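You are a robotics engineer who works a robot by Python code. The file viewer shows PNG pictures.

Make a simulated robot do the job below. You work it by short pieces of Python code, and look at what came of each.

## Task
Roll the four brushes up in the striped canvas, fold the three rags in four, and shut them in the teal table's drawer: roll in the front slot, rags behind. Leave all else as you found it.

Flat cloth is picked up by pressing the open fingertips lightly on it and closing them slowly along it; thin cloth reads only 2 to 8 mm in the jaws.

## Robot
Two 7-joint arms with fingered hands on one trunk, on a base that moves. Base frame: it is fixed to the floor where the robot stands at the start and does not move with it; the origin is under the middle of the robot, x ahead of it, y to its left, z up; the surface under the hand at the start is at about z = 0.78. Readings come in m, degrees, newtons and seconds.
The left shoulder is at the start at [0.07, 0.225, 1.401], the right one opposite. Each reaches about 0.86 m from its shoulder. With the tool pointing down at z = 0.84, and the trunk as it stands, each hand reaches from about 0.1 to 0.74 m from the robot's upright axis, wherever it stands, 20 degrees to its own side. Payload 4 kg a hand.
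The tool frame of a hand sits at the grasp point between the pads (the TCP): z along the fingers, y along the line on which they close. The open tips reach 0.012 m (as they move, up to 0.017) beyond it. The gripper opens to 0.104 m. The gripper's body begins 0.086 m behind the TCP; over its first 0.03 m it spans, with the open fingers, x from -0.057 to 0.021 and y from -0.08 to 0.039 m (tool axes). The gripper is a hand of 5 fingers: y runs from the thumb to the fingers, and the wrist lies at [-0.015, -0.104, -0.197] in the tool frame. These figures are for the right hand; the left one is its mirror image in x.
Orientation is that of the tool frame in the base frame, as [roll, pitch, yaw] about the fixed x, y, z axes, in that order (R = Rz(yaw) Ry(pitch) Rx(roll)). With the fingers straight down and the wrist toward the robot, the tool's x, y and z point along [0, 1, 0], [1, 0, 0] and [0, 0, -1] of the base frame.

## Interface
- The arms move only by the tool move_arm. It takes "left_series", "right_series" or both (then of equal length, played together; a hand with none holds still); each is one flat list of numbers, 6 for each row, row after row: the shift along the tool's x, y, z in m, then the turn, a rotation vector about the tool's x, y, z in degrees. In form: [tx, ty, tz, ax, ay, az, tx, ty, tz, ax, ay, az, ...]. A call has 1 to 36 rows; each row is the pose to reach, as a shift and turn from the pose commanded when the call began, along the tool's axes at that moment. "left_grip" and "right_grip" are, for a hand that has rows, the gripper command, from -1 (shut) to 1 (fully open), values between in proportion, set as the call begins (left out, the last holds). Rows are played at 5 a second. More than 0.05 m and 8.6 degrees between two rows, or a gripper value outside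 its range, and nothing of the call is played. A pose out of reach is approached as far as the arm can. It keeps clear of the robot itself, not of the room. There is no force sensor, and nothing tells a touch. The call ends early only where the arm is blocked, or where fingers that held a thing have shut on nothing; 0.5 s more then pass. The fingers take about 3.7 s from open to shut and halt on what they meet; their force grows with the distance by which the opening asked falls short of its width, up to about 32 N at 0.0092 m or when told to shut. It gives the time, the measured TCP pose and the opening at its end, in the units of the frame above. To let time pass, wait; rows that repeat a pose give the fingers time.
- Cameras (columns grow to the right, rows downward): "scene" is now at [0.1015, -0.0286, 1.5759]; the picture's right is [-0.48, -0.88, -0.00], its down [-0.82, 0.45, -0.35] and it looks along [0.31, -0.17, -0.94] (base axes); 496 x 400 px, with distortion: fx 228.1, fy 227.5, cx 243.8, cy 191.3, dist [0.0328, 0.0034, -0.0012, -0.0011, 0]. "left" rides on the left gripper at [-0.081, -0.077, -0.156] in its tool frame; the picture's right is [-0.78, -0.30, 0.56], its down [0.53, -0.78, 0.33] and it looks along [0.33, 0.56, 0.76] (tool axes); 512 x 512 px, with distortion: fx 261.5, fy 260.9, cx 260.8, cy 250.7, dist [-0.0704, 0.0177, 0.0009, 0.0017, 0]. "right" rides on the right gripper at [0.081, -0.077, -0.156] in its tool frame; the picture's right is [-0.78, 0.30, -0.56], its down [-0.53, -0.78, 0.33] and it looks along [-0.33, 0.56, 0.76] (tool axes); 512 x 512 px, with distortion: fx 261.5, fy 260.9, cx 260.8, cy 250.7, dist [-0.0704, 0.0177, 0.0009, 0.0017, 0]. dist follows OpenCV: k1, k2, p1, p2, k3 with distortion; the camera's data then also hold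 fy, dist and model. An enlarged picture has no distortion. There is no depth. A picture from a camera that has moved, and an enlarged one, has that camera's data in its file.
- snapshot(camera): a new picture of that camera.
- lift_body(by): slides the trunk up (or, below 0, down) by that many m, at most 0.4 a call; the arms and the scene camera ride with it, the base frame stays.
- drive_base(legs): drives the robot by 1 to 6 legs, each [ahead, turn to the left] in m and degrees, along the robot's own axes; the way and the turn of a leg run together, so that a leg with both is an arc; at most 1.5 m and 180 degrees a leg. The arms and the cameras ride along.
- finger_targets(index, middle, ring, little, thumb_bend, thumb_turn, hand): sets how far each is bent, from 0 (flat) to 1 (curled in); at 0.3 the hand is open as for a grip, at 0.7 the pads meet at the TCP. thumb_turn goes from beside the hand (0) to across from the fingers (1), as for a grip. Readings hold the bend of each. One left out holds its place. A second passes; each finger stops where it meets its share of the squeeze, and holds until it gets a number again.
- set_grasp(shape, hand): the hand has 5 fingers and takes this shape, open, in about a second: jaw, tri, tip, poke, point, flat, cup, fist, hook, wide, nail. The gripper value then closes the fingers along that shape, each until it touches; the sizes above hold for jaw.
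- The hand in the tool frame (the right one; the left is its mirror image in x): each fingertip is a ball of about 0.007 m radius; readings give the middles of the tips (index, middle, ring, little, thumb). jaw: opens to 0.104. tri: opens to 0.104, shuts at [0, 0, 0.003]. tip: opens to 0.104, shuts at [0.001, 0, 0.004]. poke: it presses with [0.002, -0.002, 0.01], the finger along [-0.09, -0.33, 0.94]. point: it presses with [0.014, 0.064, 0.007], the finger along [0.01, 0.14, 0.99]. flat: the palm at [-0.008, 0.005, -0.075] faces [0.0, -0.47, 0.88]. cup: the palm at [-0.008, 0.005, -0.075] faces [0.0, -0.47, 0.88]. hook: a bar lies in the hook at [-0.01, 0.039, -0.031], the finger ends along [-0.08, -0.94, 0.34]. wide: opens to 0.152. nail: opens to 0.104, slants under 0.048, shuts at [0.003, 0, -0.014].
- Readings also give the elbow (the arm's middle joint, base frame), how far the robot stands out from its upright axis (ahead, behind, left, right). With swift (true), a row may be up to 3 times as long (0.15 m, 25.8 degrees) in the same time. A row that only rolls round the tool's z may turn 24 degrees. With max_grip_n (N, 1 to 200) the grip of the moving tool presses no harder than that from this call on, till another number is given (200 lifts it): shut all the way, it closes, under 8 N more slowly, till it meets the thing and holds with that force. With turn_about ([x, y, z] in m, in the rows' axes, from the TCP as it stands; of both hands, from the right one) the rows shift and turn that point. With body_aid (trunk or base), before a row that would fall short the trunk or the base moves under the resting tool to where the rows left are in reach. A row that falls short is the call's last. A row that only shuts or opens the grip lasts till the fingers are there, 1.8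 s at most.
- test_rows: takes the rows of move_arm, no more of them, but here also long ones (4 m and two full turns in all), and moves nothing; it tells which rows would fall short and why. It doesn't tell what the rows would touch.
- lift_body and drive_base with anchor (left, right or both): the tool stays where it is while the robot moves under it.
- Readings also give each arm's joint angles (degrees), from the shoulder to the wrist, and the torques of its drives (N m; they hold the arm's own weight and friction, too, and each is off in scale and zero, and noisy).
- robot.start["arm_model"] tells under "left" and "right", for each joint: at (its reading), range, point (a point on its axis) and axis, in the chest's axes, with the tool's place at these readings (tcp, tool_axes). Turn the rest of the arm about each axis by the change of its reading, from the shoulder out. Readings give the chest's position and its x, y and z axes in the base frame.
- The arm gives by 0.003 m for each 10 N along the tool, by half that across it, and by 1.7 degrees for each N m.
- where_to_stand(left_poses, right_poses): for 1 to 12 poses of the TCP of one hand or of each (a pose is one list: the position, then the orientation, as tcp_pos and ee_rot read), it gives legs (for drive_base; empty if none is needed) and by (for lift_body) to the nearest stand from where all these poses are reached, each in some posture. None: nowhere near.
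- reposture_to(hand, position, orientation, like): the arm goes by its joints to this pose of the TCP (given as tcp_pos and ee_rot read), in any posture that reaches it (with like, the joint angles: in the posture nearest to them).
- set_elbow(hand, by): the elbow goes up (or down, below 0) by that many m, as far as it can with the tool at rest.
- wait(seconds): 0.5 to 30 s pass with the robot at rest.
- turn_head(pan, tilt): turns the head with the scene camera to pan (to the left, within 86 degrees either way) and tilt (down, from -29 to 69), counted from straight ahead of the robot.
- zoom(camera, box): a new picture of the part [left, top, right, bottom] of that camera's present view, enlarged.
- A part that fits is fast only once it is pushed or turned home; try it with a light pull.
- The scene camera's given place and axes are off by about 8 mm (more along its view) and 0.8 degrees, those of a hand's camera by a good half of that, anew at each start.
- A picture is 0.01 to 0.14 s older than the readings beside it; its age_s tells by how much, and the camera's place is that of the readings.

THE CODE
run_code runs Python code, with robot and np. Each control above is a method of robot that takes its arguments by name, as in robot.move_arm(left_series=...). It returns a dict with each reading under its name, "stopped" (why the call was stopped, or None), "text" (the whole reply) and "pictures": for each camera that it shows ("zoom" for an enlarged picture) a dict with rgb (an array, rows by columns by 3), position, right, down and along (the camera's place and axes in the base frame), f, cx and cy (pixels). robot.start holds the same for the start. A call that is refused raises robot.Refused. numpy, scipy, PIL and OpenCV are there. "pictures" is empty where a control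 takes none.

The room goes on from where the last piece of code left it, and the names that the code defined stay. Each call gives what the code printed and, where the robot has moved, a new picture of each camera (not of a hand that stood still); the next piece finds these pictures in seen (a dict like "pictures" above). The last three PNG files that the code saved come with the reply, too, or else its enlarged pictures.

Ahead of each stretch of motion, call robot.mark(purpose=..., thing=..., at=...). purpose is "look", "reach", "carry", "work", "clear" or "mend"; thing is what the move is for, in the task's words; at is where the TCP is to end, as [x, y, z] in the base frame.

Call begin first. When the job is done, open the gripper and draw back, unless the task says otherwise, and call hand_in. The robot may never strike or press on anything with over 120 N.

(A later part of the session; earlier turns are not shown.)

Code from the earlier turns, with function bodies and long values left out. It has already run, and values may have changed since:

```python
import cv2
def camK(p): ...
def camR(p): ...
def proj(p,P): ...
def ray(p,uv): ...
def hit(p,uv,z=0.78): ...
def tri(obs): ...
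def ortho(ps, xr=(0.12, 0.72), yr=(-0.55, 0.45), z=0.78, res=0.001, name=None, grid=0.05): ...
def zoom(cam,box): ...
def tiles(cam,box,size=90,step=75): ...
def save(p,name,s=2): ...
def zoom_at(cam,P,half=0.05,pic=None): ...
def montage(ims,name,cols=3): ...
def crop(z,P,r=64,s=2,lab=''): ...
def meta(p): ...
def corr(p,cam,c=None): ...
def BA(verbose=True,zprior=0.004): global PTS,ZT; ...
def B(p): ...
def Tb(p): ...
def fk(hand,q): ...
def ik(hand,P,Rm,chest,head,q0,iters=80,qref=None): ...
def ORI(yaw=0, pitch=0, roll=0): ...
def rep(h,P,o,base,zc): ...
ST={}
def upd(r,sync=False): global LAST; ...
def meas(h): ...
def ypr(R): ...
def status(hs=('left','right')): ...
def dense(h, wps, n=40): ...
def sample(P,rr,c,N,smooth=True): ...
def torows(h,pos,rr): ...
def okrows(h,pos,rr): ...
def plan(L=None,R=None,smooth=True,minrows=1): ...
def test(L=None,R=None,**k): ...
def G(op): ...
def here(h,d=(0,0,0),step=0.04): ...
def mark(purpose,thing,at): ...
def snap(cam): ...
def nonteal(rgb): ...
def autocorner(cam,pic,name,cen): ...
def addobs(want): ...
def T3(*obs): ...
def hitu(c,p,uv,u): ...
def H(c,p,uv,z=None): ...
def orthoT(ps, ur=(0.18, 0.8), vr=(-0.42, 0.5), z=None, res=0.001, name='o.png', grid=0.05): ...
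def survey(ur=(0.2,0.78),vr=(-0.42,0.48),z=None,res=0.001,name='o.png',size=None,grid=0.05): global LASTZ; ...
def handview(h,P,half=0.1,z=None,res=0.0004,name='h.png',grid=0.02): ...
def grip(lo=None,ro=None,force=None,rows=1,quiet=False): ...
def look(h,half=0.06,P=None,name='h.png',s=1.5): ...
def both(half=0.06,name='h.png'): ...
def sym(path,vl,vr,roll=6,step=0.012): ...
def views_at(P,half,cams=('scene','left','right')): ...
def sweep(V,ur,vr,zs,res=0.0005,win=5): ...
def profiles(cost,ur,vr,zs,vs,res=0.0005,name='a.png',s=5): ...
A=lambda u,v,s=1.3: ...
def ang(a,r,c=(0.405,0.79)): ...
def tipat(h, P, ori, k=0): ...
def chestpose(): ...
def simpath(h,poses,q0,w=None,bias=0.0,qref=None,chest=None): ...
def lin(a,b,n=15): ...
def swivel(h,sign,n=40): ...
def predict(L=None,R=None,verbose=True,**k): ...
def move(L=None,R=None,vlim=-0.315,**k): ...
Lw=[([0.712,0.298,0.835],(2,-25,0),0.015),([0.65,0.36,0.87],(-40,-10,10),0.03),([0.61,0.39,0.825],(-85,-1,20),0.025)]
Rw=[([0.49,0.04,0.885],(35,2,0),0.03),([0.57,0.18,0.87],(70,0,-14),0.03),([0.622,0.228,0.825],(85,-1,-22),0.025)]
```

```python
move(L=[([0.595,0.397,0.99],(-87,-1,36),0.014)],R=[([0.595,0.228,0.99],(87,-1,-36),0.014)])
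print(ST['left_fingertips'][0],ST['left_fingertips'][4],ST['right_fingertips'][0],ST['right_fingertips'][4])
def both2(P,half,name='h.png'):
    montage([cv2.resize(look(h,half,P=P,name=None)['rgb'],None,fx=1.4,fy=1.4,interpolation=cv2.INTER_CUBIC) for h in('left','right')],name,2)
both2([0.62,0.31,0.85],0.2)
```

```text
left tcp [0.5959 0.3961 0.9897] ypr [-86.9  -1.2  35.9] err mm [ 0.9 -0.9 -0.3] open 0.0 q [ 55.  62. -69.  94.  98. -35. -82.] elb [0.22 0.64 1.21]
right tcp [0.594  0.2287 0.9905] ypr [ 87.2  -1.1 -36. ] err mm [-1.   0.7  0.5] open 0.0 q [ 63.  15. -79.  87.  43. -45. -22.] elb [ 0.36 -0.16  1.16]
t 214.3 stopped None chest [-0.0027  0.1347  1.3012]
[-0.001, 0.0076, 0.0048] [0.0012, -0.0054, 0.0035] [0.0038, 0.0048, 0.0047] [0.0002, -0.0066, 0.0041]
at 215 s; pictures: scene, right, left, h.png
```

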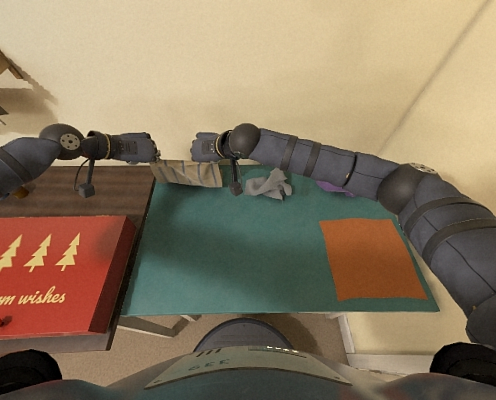

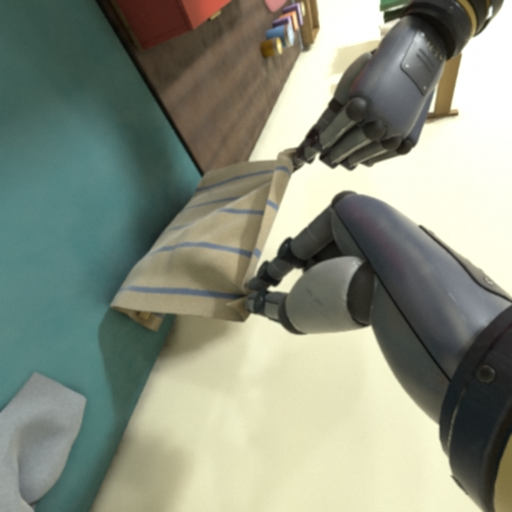

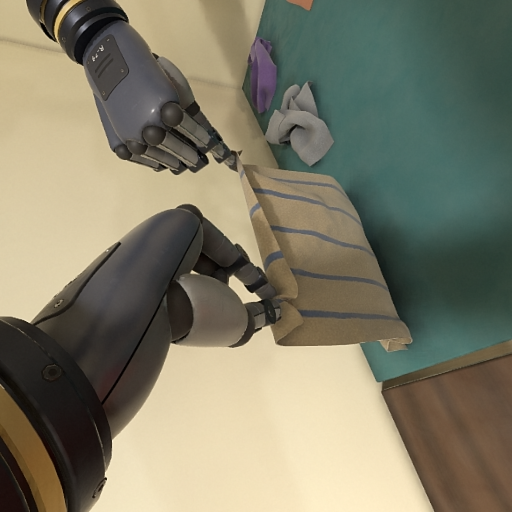

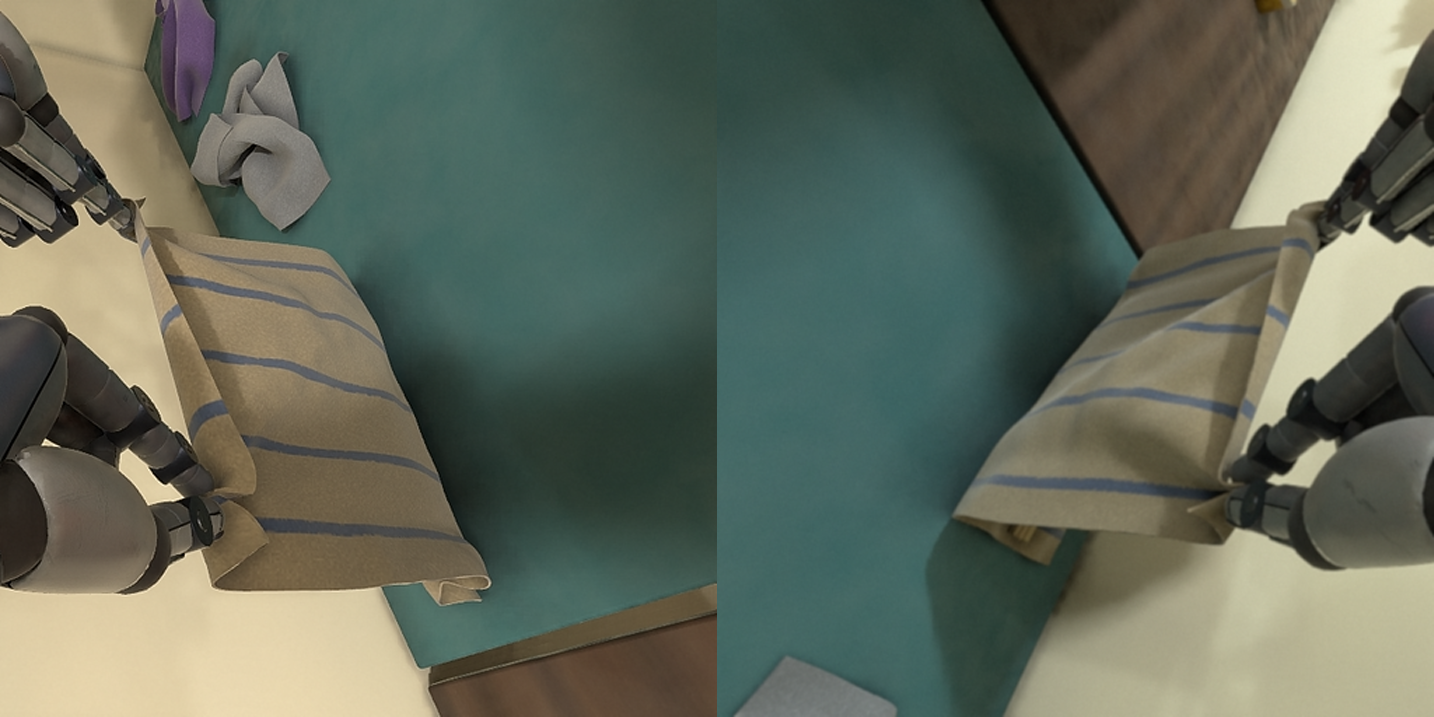

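```python
a=look('left',0.05,P=[0.62,0.43,0.79],name=None);b=look('right',0.055,P=[0.63,0.2,0.79],name=None)
montage([cv2.resize(x['rgb'],None,fx=1.4,fy=1.4,interpolation=cv2.INTER_CUBIC) for x in(a,b)],'a.png',2)
c=look('scene',0.17,P=[0.62,0.31,0.82],name='b.png',s=2.2)
```

```text
at 215 s; pictures: a.png, b.png
```

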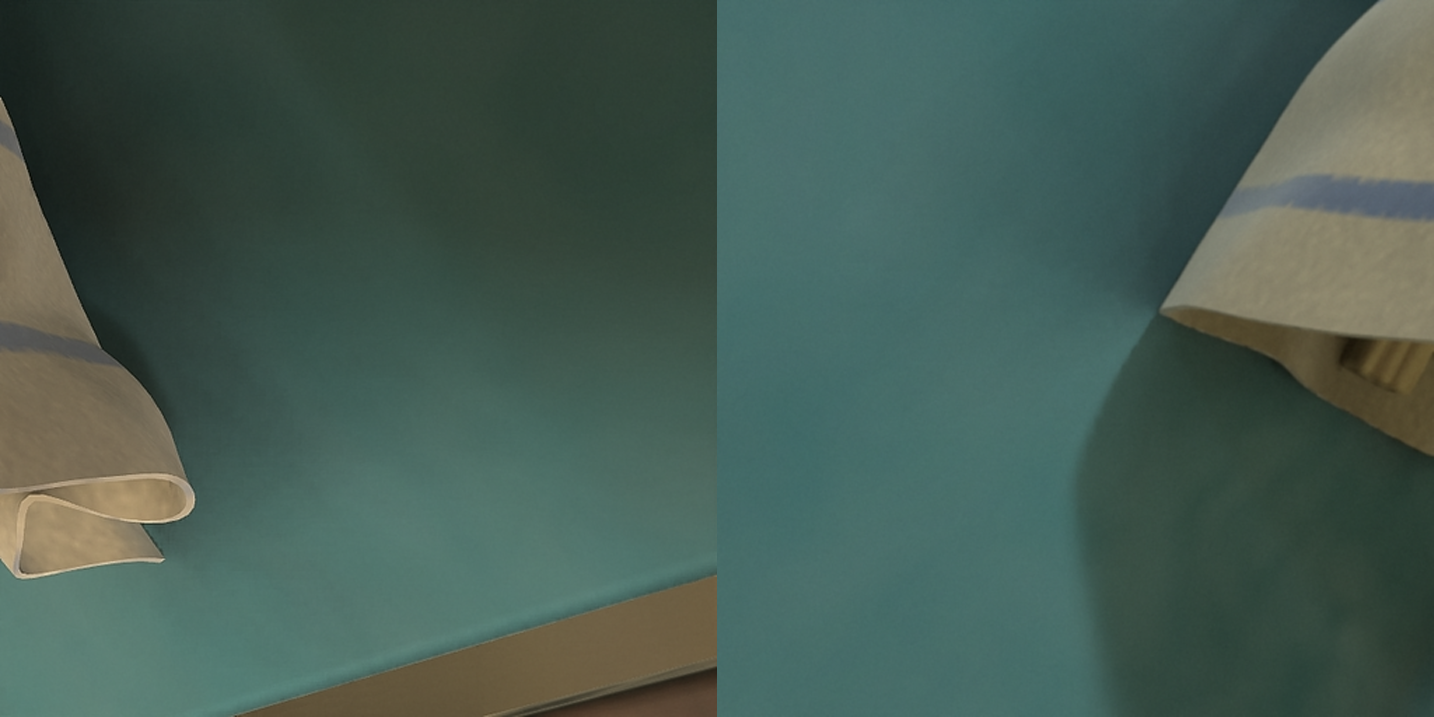

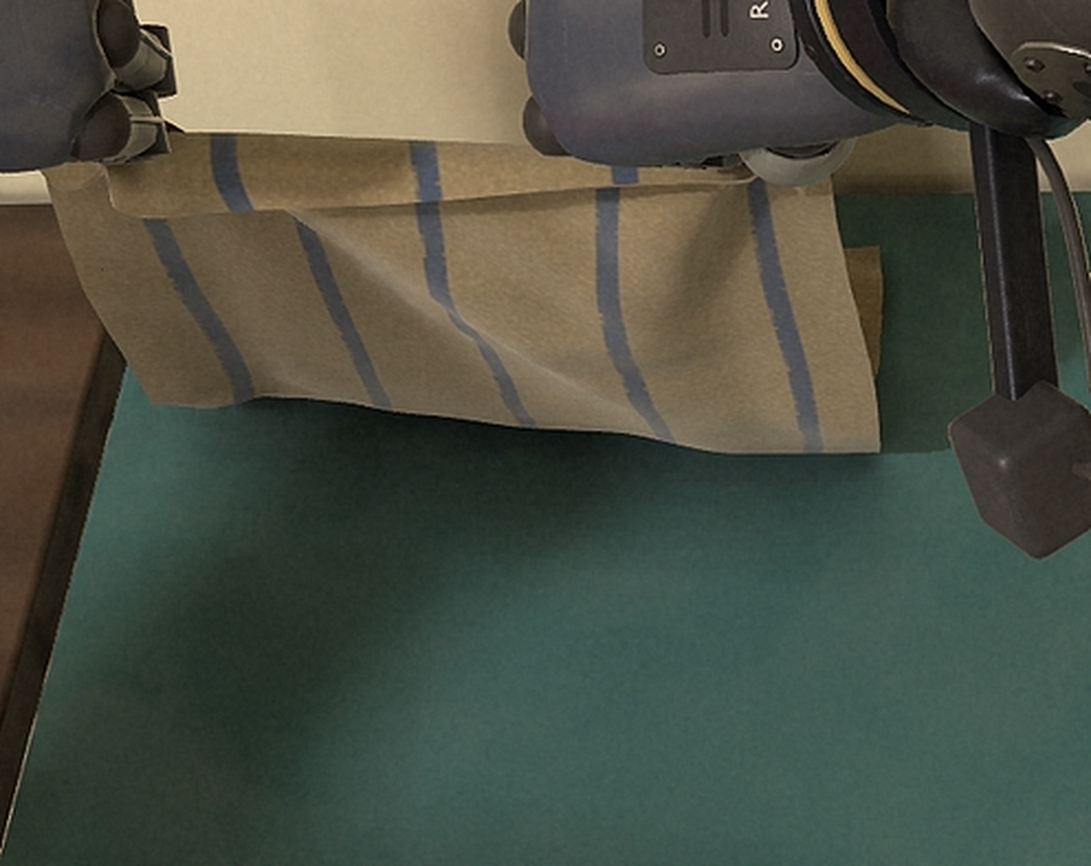

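```python
Lw=[([0.52,0.39,0.945],(-88,-1,32),0.025),([0.455,0.382,0.86],(-88,-1,26),0.025),([0.40,0.372,0.815],(-88,-1,22),0.018),([0.33,0.362,0.808],(-88,-1,20),0.015)]
Rw=[([0.515,0.222,0.945],(88,-1,-32),0.025),([0.445,0.214,0.86],(88,-1,-26),0.025),([0.39,0.204,0.815],(88,-1,-22),0.018),([0.32,0.194,0.808],(88,-1,-20),0.015)]
predict(Lw,Rw);move(L=Lw,R=Rw)
survey((0.25,0.72),(0.1,0.47),z=0.785,res=0.0006);
```

```text
left end q [ 27.  71. -81. 114.  66. -13. -56.] elbow end [0.13 0.66 1.19] v range [0.644 0.664] zmin 1.181 wrist v min 0.468 wrist zmin 0.997
right end q [ 29.  26. -86. 109.  13. -47.  -4.] elbow end [ 0.22 -0.22  1.04] v range [-0.217 -0.16 ] zmin 1.036 wrist v min 0.088 wrist zmin 0.997
left tcp [0.3299 0.3608 0.8081] ypr [-87.9  -1.1  20. ] err mm [-0.1 -1.2  0.1] open 0.0 q [ 27.  71. -82. 114.  65. -13. -56.] elb [0.13 0.66 1.19]
right tcp [0.3196 0.1941 0.8078] ypr [ 88.1  -1.  -20. ] err mm [-0.4  0.1 -0.2] open 0.0 q [ 29.  26. -86. 109.  13. -47.  -4.] elb [ 0.22 -0.22  1.03]
t 218.8 stopped None chest [-0.0028  0.1346  1.3015]
at 219 s; pictures: scene, right, left, o.png
```

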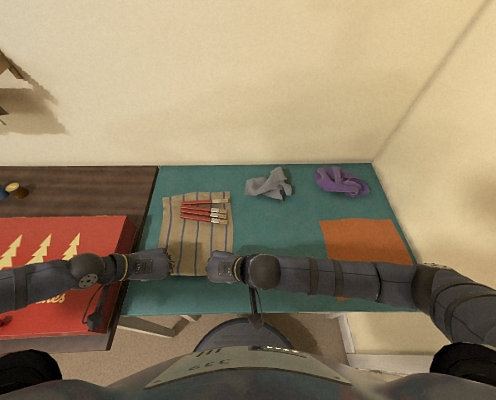

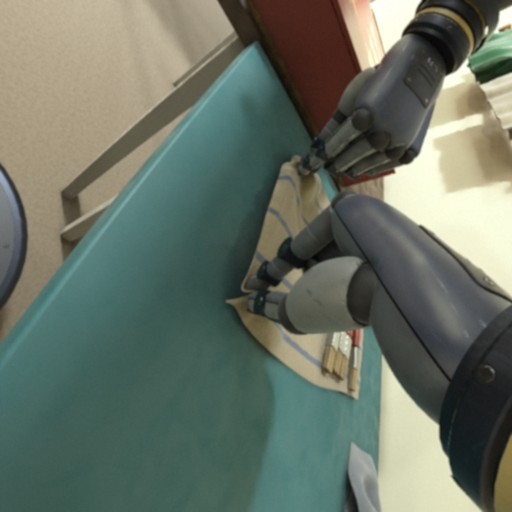

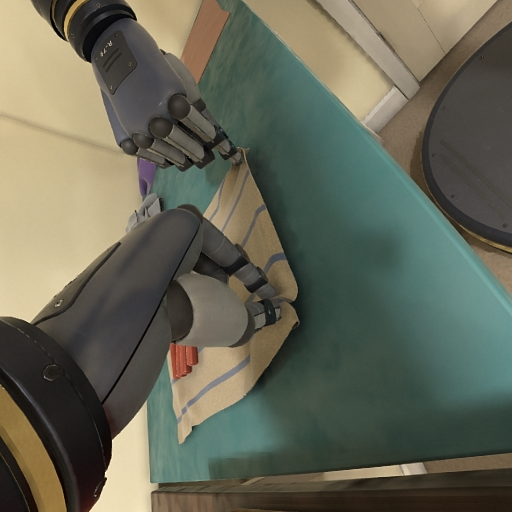

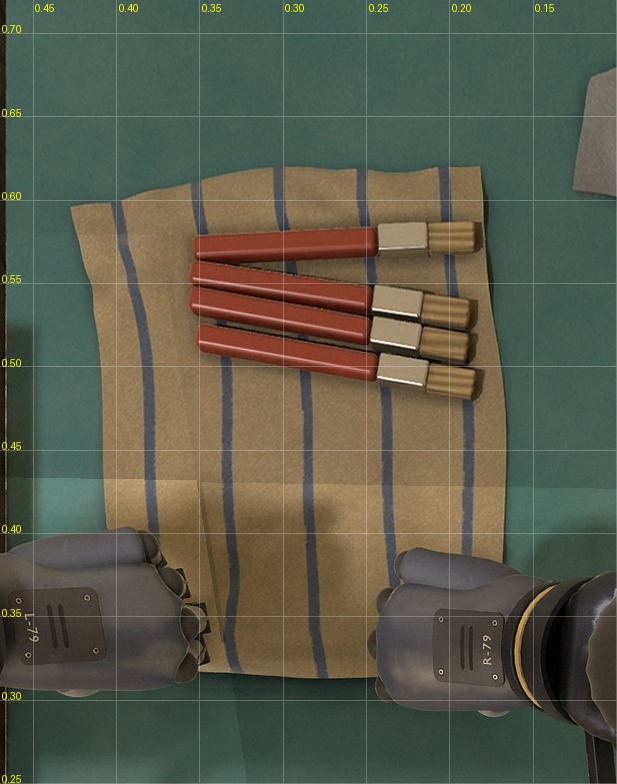

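```python
status()
import inspect
survey((0.2,0.78),(0.05,0.5),z=0.785)
both(0.15)
```

```text
left tcp [0.3299 0.3608 0.8081] ypr [-87.9  -1.1  20. ] err mm [-0.1 -1.2  0.1] open 0.0 q [ 27.  71. -82. 114.  65. -13. -56.] elb [0.13 0.66 1.19]
right tcp [0.3196 0.1941 0.8078] ypr [ 88.1  -1.  -20. ] err mm [-0.4  0.1 -0.2] open 0.0 q [ 29.  26. -86. 109.  13. -47.  -4.] elb [ 0.22 -0.22  1.03]
t 218.8 stopped None chest [-0.0028  0.1346  1.3015]
at 219 s; pictures: o.png, h.png
```

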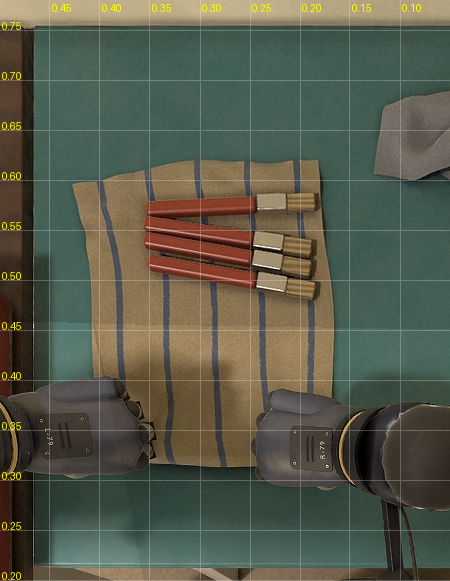

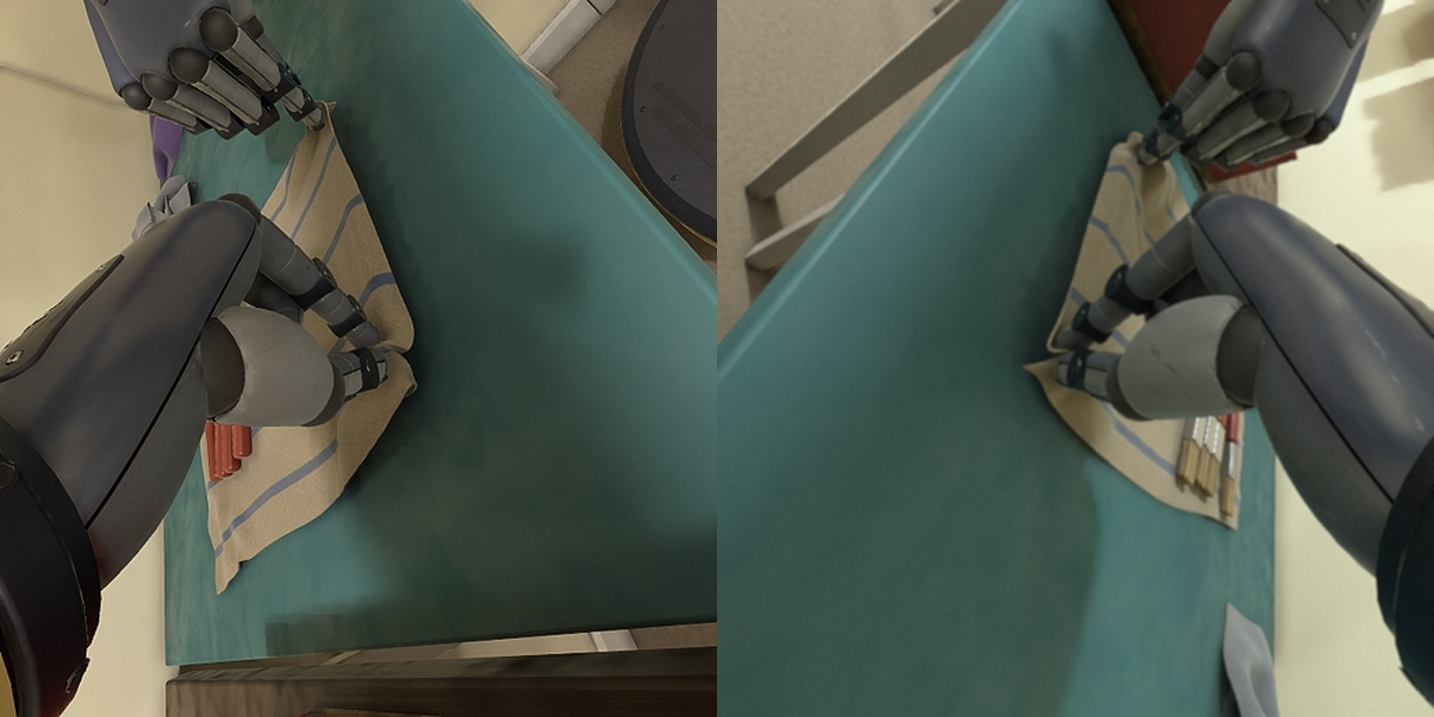

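```python
survey((0.45,0.64),(0.15,0.44),z=0.792,res=0.0003,grid=0.02)
```

```text
at 219 s; pictures: o.png
```

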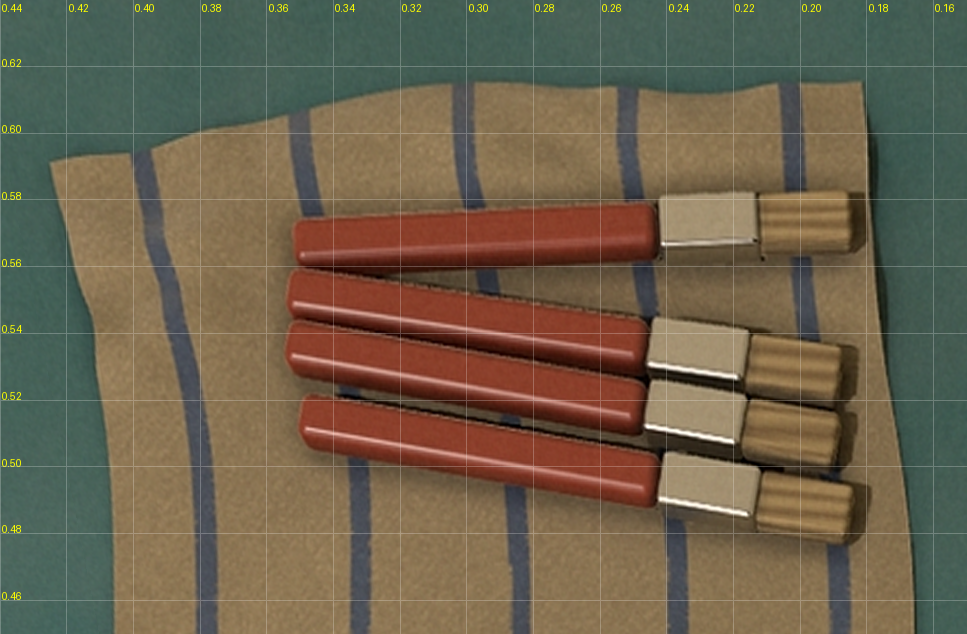

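```python
for u in (0.58,0.60):
  for lean in (0,15):
    print(u,lean)
    test(L=[([u,0.40,0.792],(-90,0,lean),0.04)],R=[([u,0.205,0.792],(90,0,-lean),0.04)])
predict(L=[([0.58,0.40,0.792],(-90,0,10),0.04)],R=[([0.58,0.205,0.792],(90,0,-10),0.04)])
print(ST['left_fingertips'],ST['right_fingertips'])
```

```text
0.58 0
rows 8 every row is in reach
left fingertips at the last pose, as now bent (base frame): [[0.637, 0.288, 0.787], [0.648, 0.296, 0.851], [0.664, 0.295, 0.857], [0.676, 0.295, 0.863], [0.641, 0.301, 0.789]]
right fingertips at the last pose, as now bent (base frame): [[0.603, 0.11, 0.787], [0.614, 0.1, 0.851], [0.63, 0.097, 0.859], [0.641, 0.094, 0.864], [0.605, 0.098, 0.788]]
0.58 15
rows 8 every row is in reach
left fingertips at the last pose, as now bent (base frame): [[0.638, 0.287, 0.787], [0.633, 0.298, 0.851], [0.647, 0.298, 0.861], [0.657, 0.298, 0.87], [0.642, 0.301, 0.789]]
right fingertips at the last pose, as now bent (base frame): [[0.604, 0.11, 0.787], [0.599, 0.103, 0.852], [0.612, 0.1, 0.863], [0.622, 0.097, 0.871], [0.606, 0.098, 0.789]]
0.6 0
rows 9 left hand would fall short: row 9 (row 9: the arm is stretched; short by 0.005 m and 0.0 degrees; the last pose is in reach with the trunk moved by -0.15 m; with body_aid the robot looks for a place from which the rows are in reach)
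right hand would fall short: row 9 (row 9: the arm is stretched; short by 0.017 m and 1.0 degrees; the last pose is in reach with the trunk moved by -0.05 m; with body_aid the robot looks for a place from which the rows are in reach)
left fingertips at the last pose, as now bent (base frame): [[0.656, 0.284, 0.787], [0.668, 0.292, 0.851], [0.684, 0.292, 0.857], [0.696, 0.292, 0.863], [0.661, 0.298, 0.789]]
right fingertips at the last pose, as now bent (base fram
0.6 15
rows 9 every row is in reach
left fingertips at the last pose, as now bent (base frame): [[0.658, 0.284, 0.787], [0.652, 0.295, 0.851], [0.667, 0.295, 0.861], [0.677, 0.295, 0.87], [0.661, 0.298, 0.789]]
right fingertips at the last pose, as now bent (base frame): [[0.624, 0.107, 0.787], [0.619, 0.1, 0.852], [0.632, 0.097, 0.863], [0.642, 0.094, 0.871], [0.626, 0.095, 0.789]]
left end q [  52.   37.  -77.   48.  118.  -54. -106.] elbow end [0.29 0.54 1.14] v range [0.541 0.662] zmin 1.136 wrist v min 0.47 wrist zmin 0.989
right end q [ 56.   1. -86.  40.  98. -39. -72.] elbow end [ 0.34 -0.08  1.12] v range [-0.214 -0.078] zmin 1.041 wrist v min 0.089 wrist zmin 0.989
[[-0.001, 0.0076, 0.0048], [0.0094, -0.0015, -0.059], [0.0252, -0.0041, -0.0647], [0.0372, -0.006, -0.0707], [0.0012, -0.0054, 0.0035]] [[0.0038, 0.0048, 0.0047], [-0.0094, -0.0026, -0.0586], [-0.0254, -0.0038, -0.0655], [-0.0373, -0.0053, -0.0707], [0.0002, -0.0066, 0.0041]]
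at 219 s; pictures: scene
```

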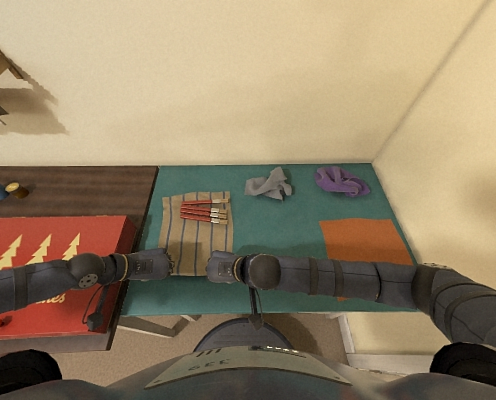

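```python
ims=[look('left',0.06,name=None)['rgb'],look('right',0.06,name=None)['rgb'],look('right',0.06,P=Tb(meas('left')[0]),name=None)['rgb'],look('left',0.06,P=Tb(meas('right')[0]),name=None)['rgb']]
montage(ims,'h.png',2)
```

```text
at 219 s; pictures: h.png
```

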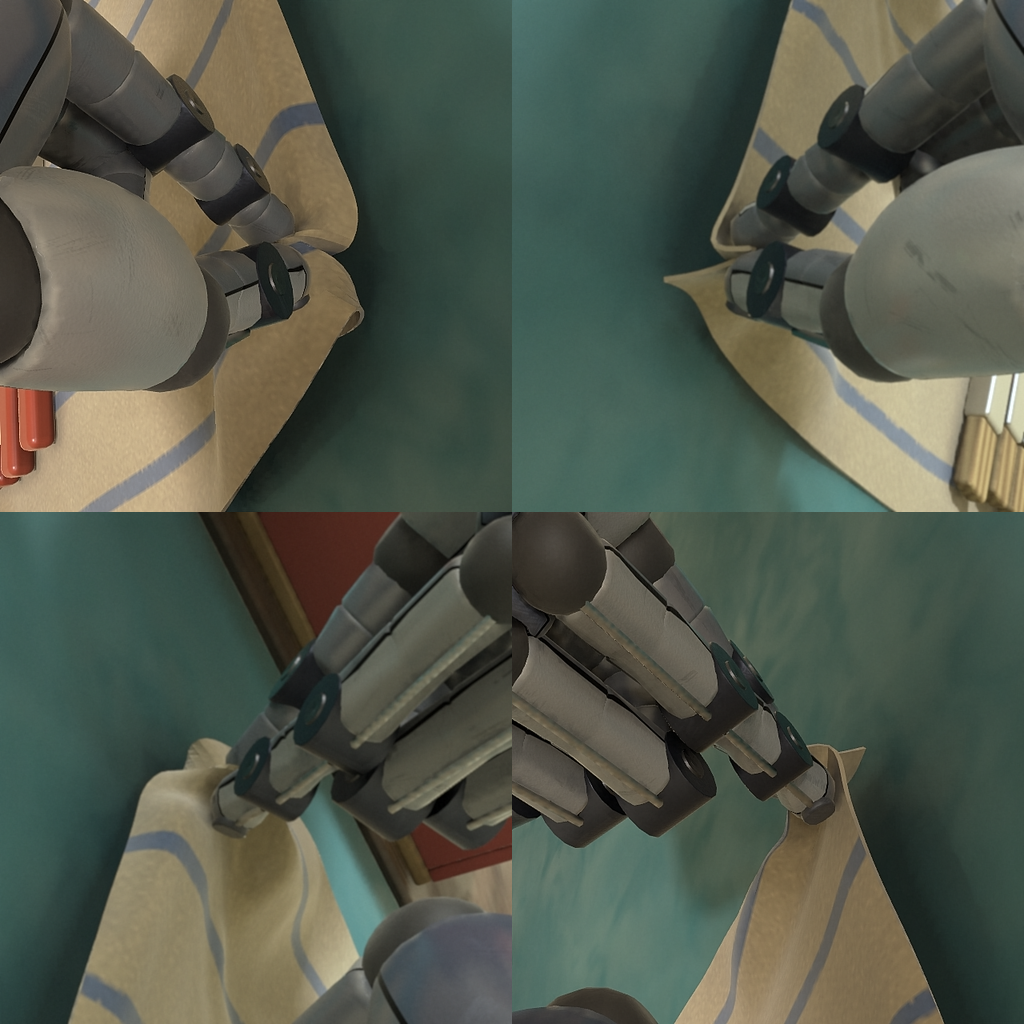

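```python
mark('work','striped canvas',[0.312,0.386,0.793])
move(L=[([0.312,0.368,0.793],(-88,0,15),0.012)],R=[([0.291,0.200,0.793],(88,0,-15),0.012)],quiet=True)
move(L=[([0.312,0.386,0.793],(-88,0,15),0.003)],R=[([0.291,0.182,0.793],(88,0,-15),0.003)],lo=0.036,ro=0.036,minrows=7)
for yaw,v in((90,0.04),(60,0.04),(45,0.03)):
    predict(R=[([0.291,0.18,0.82],(88,0,-15),0.02),([0.33,v,0.87],(yaw,0,-10),0.04)])
survey((0.22,0.64),(0.1,0.47),z=0.783,res=0.0006)
```

```text
left tcp [0.3125 0.3851 0.7929] ypr [-87.8   0.   15. ] err mm [ 0.5 -0.9 -0.1] open 0.0232 q [ 30.  72. -86. 111.  84. -14. -72.] elb [0.13 0.67 1.2 ]
right tcp [0.2909 0.1816 0.7928] ypr [ 88.5   0.1 -15.2] err mm [-0.1 -0.4 -0.2] open 0.0366 q [ 28.  28. -87. 110.  16. -46.  -4.] elb [ 0.21 -0.23  1.03]
t 222.0 stopped None chest [-0.003   0.1346  1.3015]
right end q [ 44.  54. -88. 123.  51. -39. -22.] elbow end [ 0.21 -0.35  1.15] v range [-0.347 -0.226] zmin 1.036 wrist v min -0.064 wrist zmin 0.994
right end q [ 23.  50. -71. 130.  17. -54.  16.] elbow end [ 0.16 -0.33  1.1 ] v range [-0.333 -0.226] zmin 1.036 wrist v min -0.041 wrist zmin 0.994
right end q [ 15.  47. -65. 132.   6. -63.  29.] elbow end [ 0.13 -0.32  1.07] v range [-0.321 -0.227] zmin 1.032 wrist v min -0.03 wrist zmin 0.997
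at 222 s; pictures: scene, right, left, o.png
```

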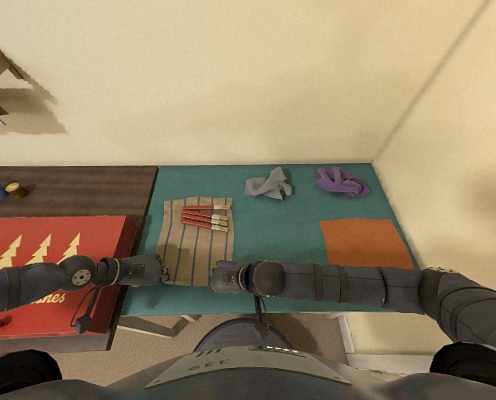

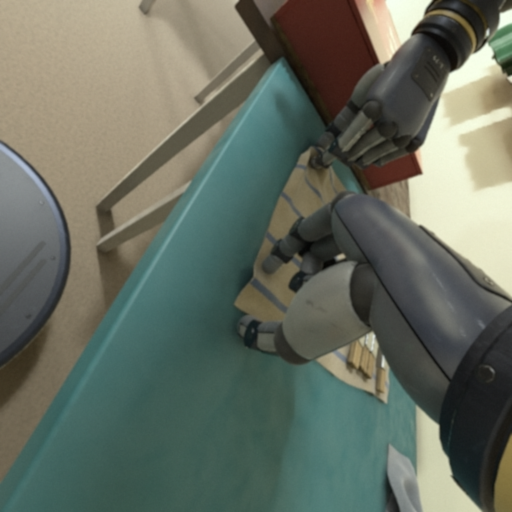

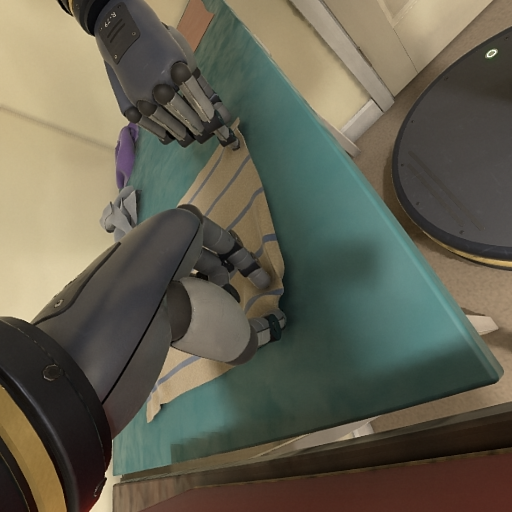

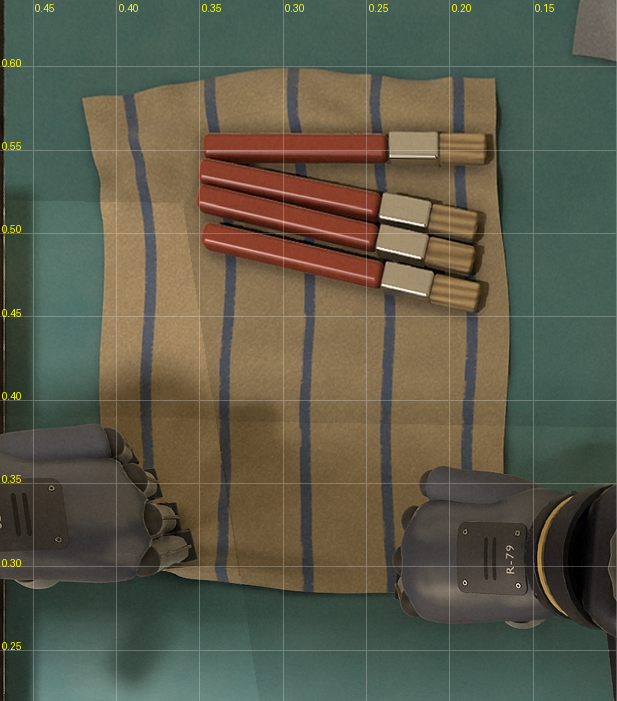

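```python
mark('clear','striped canvas',[0.33,0.07,0.85])
R=[([0.291,0.178,0.815],(88,0,-15),0.012),([0.34,0.07,0.85],(65,0,-10),0.04)]
L=[([0.312,0.390,0.815],(-88,0,15),0.012),([0.37,0.35,0.85],(-55,0,8),0.04)]
predict(L,R)
move(L,R,lo=0.032)
survey((0.22,0.64),(0.1,0.47),z=0.796,res=0.0005,grid=0.02)
```

```text
left end q [ 19.  67. -63. 121.  35. -33.   6.] elbow end [0.13 0.66 1.17] v range [0.656 0.675] zmin 1.167 wrist v min 0.428 wrist zmin 0.992
right end q [ 26.  45. -74. 123.  20. -52.  11.] elbow end [ 0.18 -0.31  1.08] v range [-0.309 -0.226] zmin 1.036 wrist v min -0.016 wrist zmin 0.992
left tcp [0.3701 0.3485 0.8503] ypr [-54.9  -0.1   8. ] err mm [ 0.1 -1.5  0.3] open 0.0316 q [ 18.  67. -62. 121.  35. -34.   5.] elb [0.12 0.66 1.16]
right tcp [0.3399 0.0696 0.8498] ypr [ 65.2  -0.1 -10. ] err mm [-0.1 -0.4 -0.2] open 0.0366 q [ 26.  45. -74. 123.  20. -52.  11.] elb [ 0.18 -0.31  1.08]
t 224.6 stopped None chest [-0.0031  0.1346  1.3011]
at 225 s; pictures: scene, right, left, o.png
```

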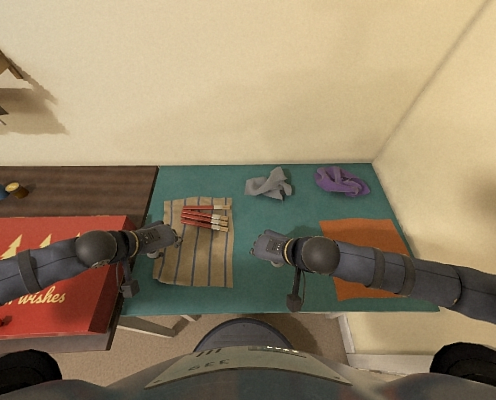

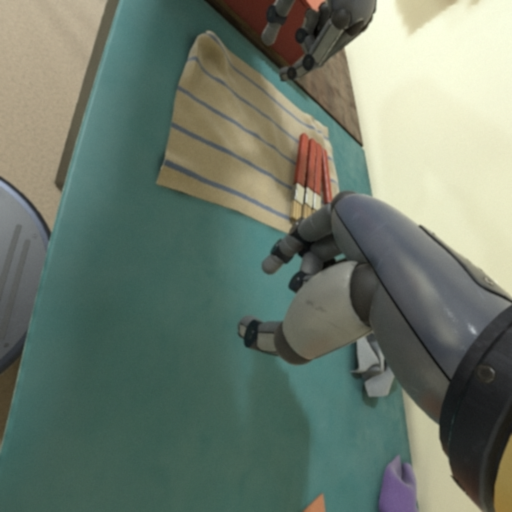

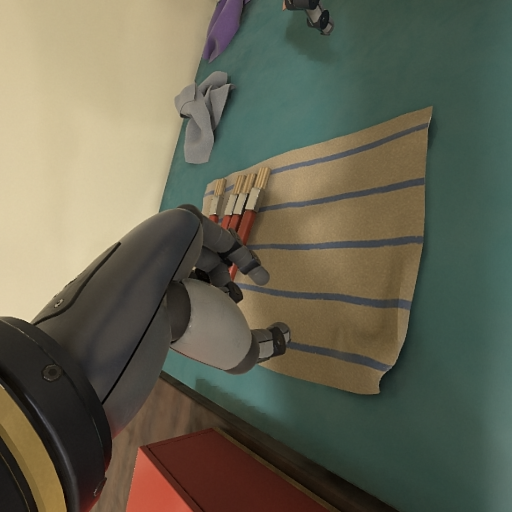

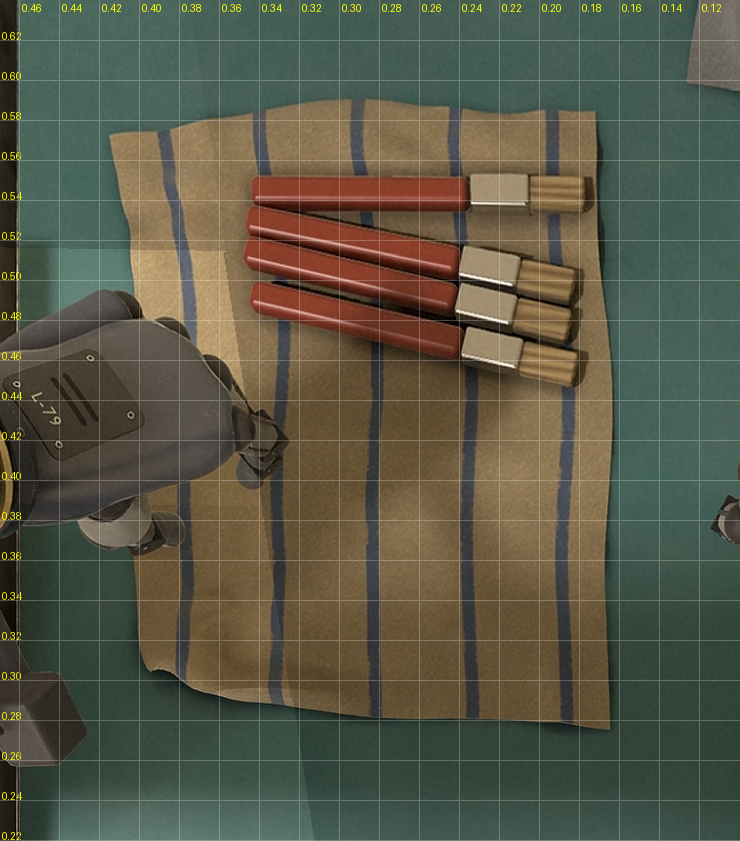

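```python
P=[0.50,0.25,0.79]
a=handview('left',P,0.09,res=0.0003,name='a.png');b=handview('right',P,0.09,res=0.0003,name='b.png')
c=survey((0.41,0.59),(0.16,0.34),z=0.79,res=0.0003,grid=0.02)
from PIL import Image
montage([np.array(Image.open(n).convert('RGB')) for n in('a.png','b.png','o.png')],'h.png',3)
both2([0.49,0.22,0.79],0.06,'g.png')
```

```text
at 225 s; pictures: o.png, h.png, g.png
```

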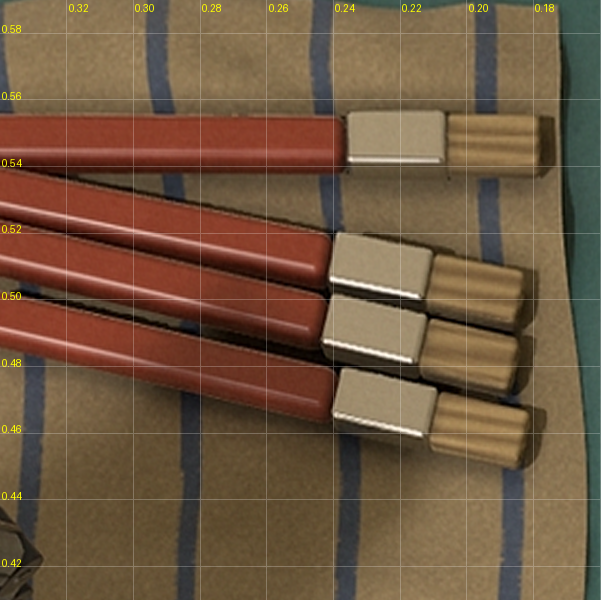

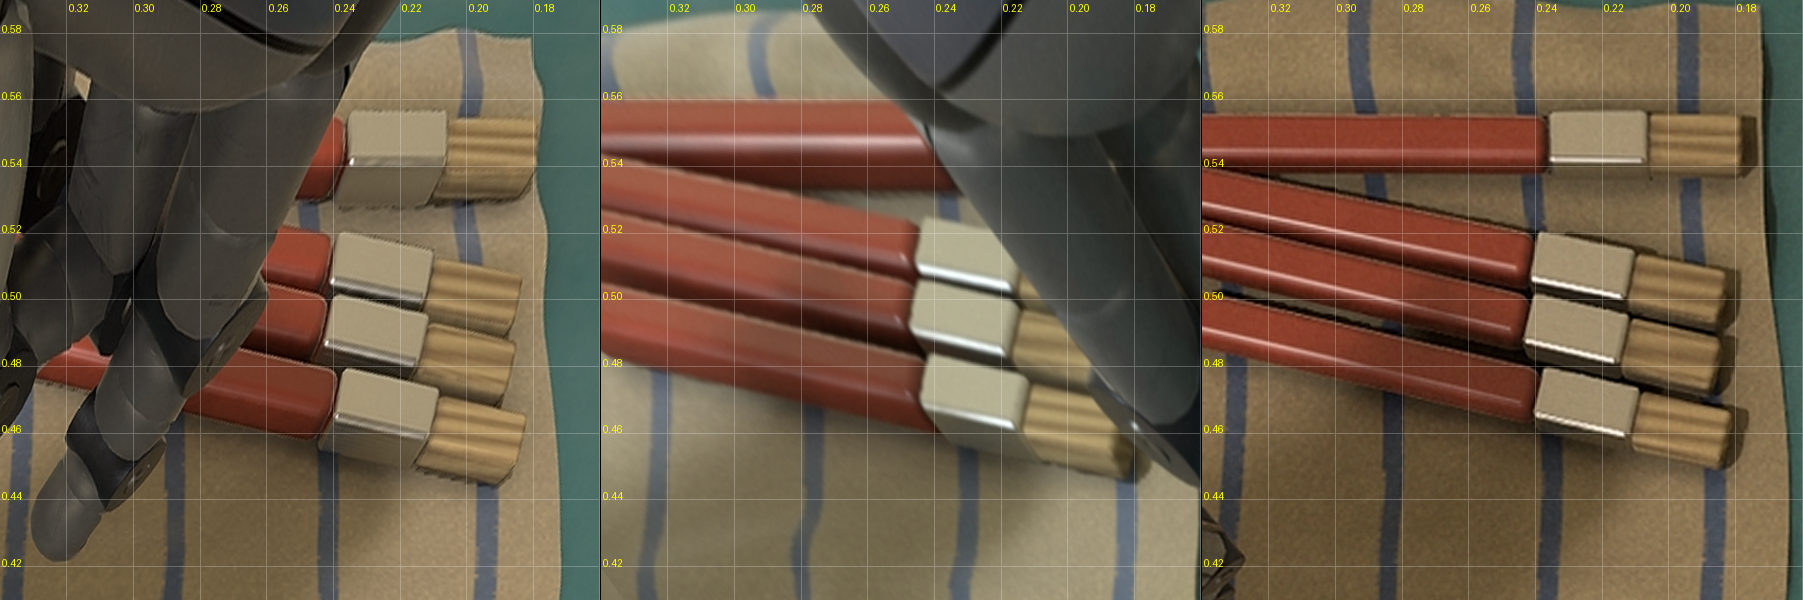

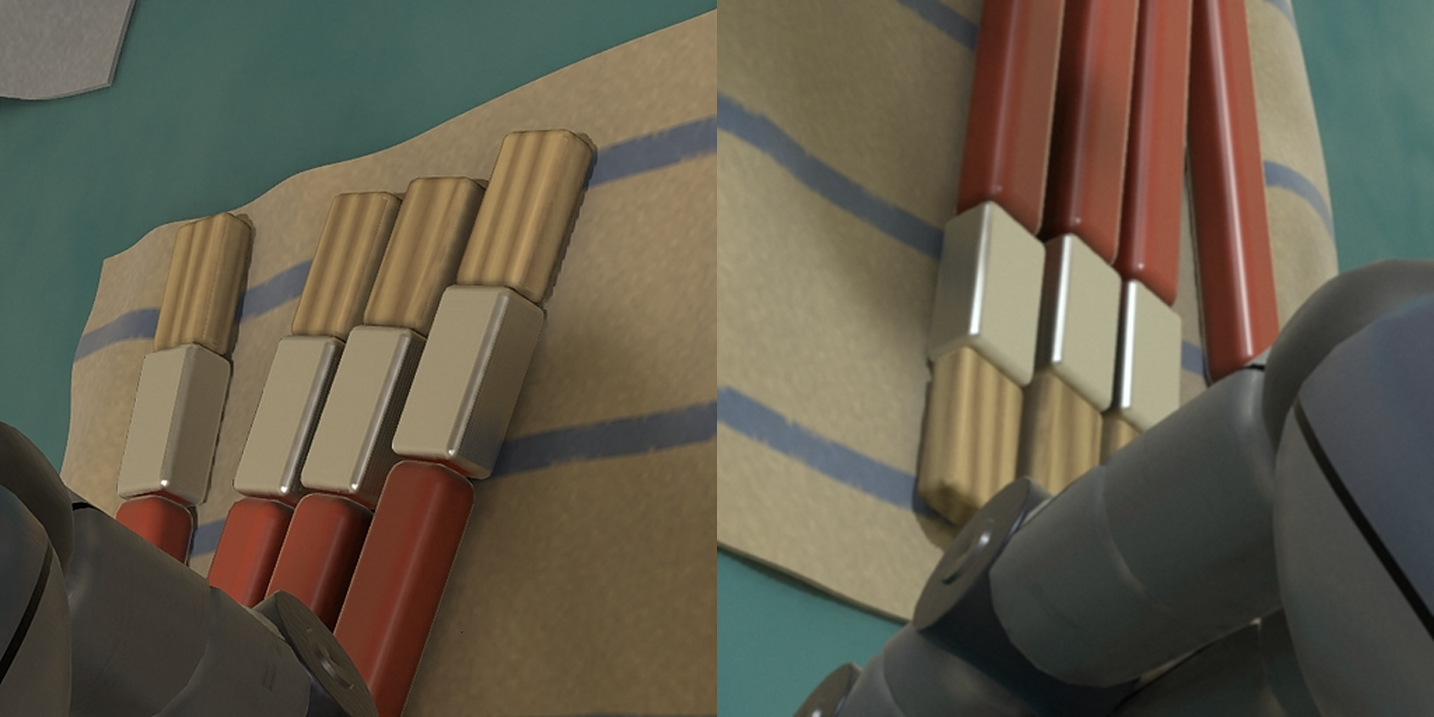

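```python
mark('reach','two near brushes',[0.4915,0.265,0.808])
move(L=[([0.47,0.28,0.835],(-20,-3,0),0.04),([0.4915,0.265,0.808],(-12.3,-3,0),0.015)],lo=0.007)
def tips(h): 
    p,Rm=meas(h);return np.array([Tb(p+Rm@np.array(t)) for t in ST[h+'_fingertips']])
print(tips('left').round(4))
both2([0.49,0.265,0.795],0.05)
```

```text
left tcp [0.4915 0.2632 0.8083] ypr [-12.   -2.8  -0. ] err mm [-0.  -1.8  0.3] open 0.0071 q [ 17.  32. -49. 101.   7. -56.  44.] elb [0.16 0.52 1.03]
t 226.6 stopped None chest [-0.0032  0.1344  1.3006]
[[0.5012 0.2601 0.8052]
 [0.4872 0.2741 0.855 ]
 [0.4881 0.2888 0.864 ]
 [0.4879 0.3011 0.8695]
 [0.481  0.2649 0.8044]]
at 227 s; pictures: scene, left, h.png
```

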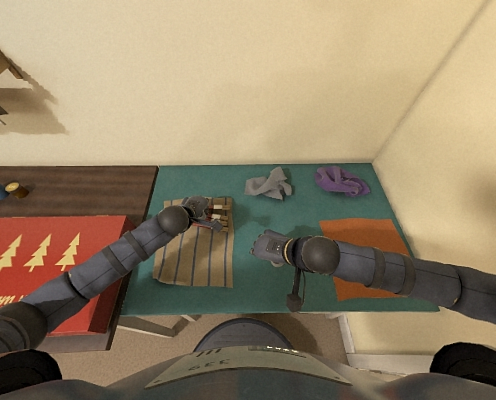

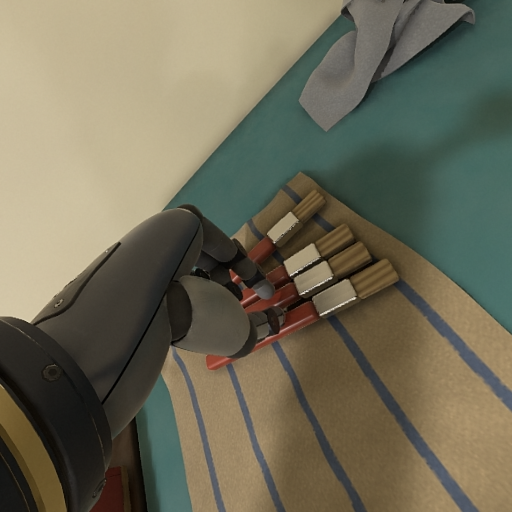

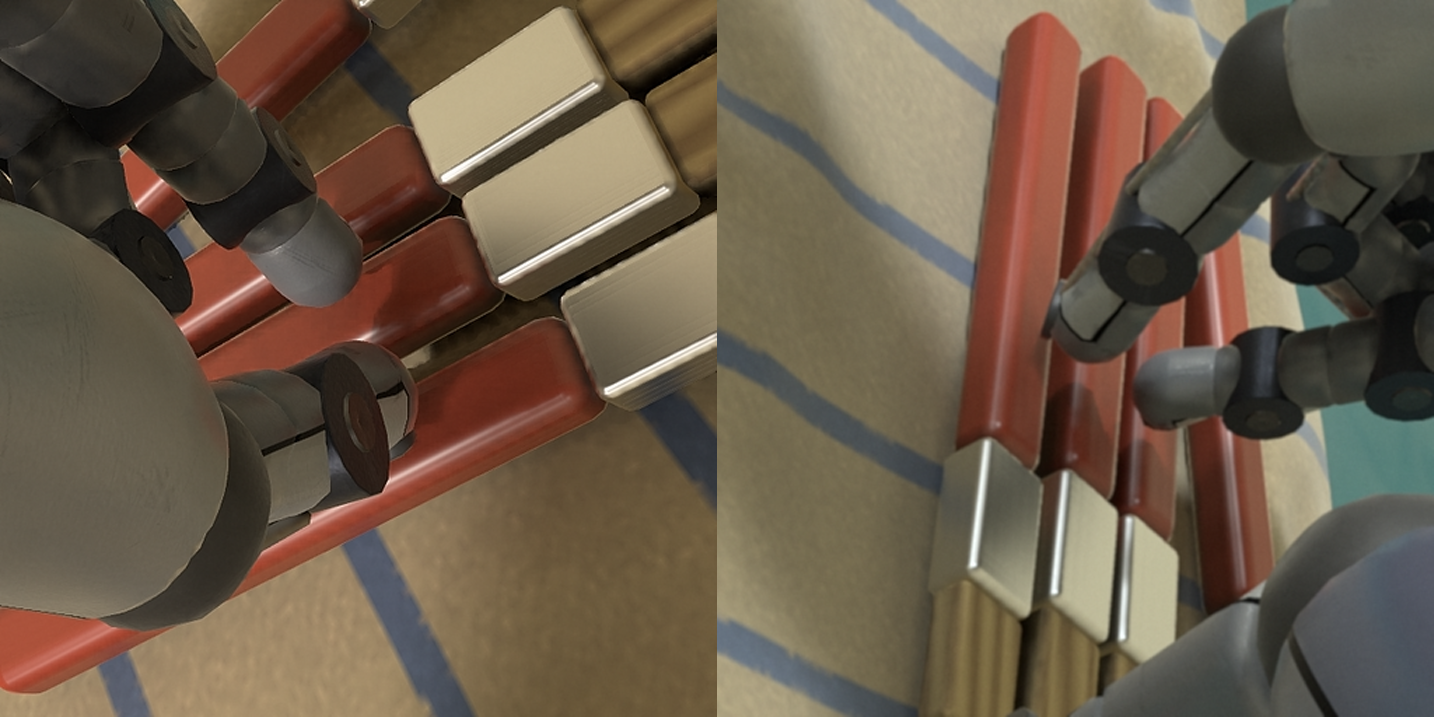

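```python
mark('work','two near brushes',[0.472,0.269,0.80])
o=(-12.3,-1,0)
move(L=[([0.4918,0.265,0.7998],o,0.005)],quiet=True)
print(tips('left')[[0,4]].round(4),Tb(meas('left')[0]))
move(L=[([0.4918-0.0195,0.265+0.0043,0.7998],o,0.005)])
print(tips('left')[[0,4]].round(4))
both2([0.48,0.265,0.795],0.07)
```

```text
[[0.501  0.2592 0.8016]
 [0.4807 0.2641 0.8014]] [0.4913 0.2623 0.805 ]
left tcp [0.4731 0.2667 0.8046] ypr [-12.   -1.2  -0.1] err mm [ 0.8 -2.6  4.8] open 0.0077 q [ 15.  33. -49. 103.   8. -58.  44.] elb [0.16 0.53 1.03]
t 229.1 stopped None chest [-0.0043  0.1341  1.3006]
[[0.4814 0.2637 0.8011]
 [0.4614 0.2692 0.8008]]
at 229 s; pictures: scene, left, h.png
```

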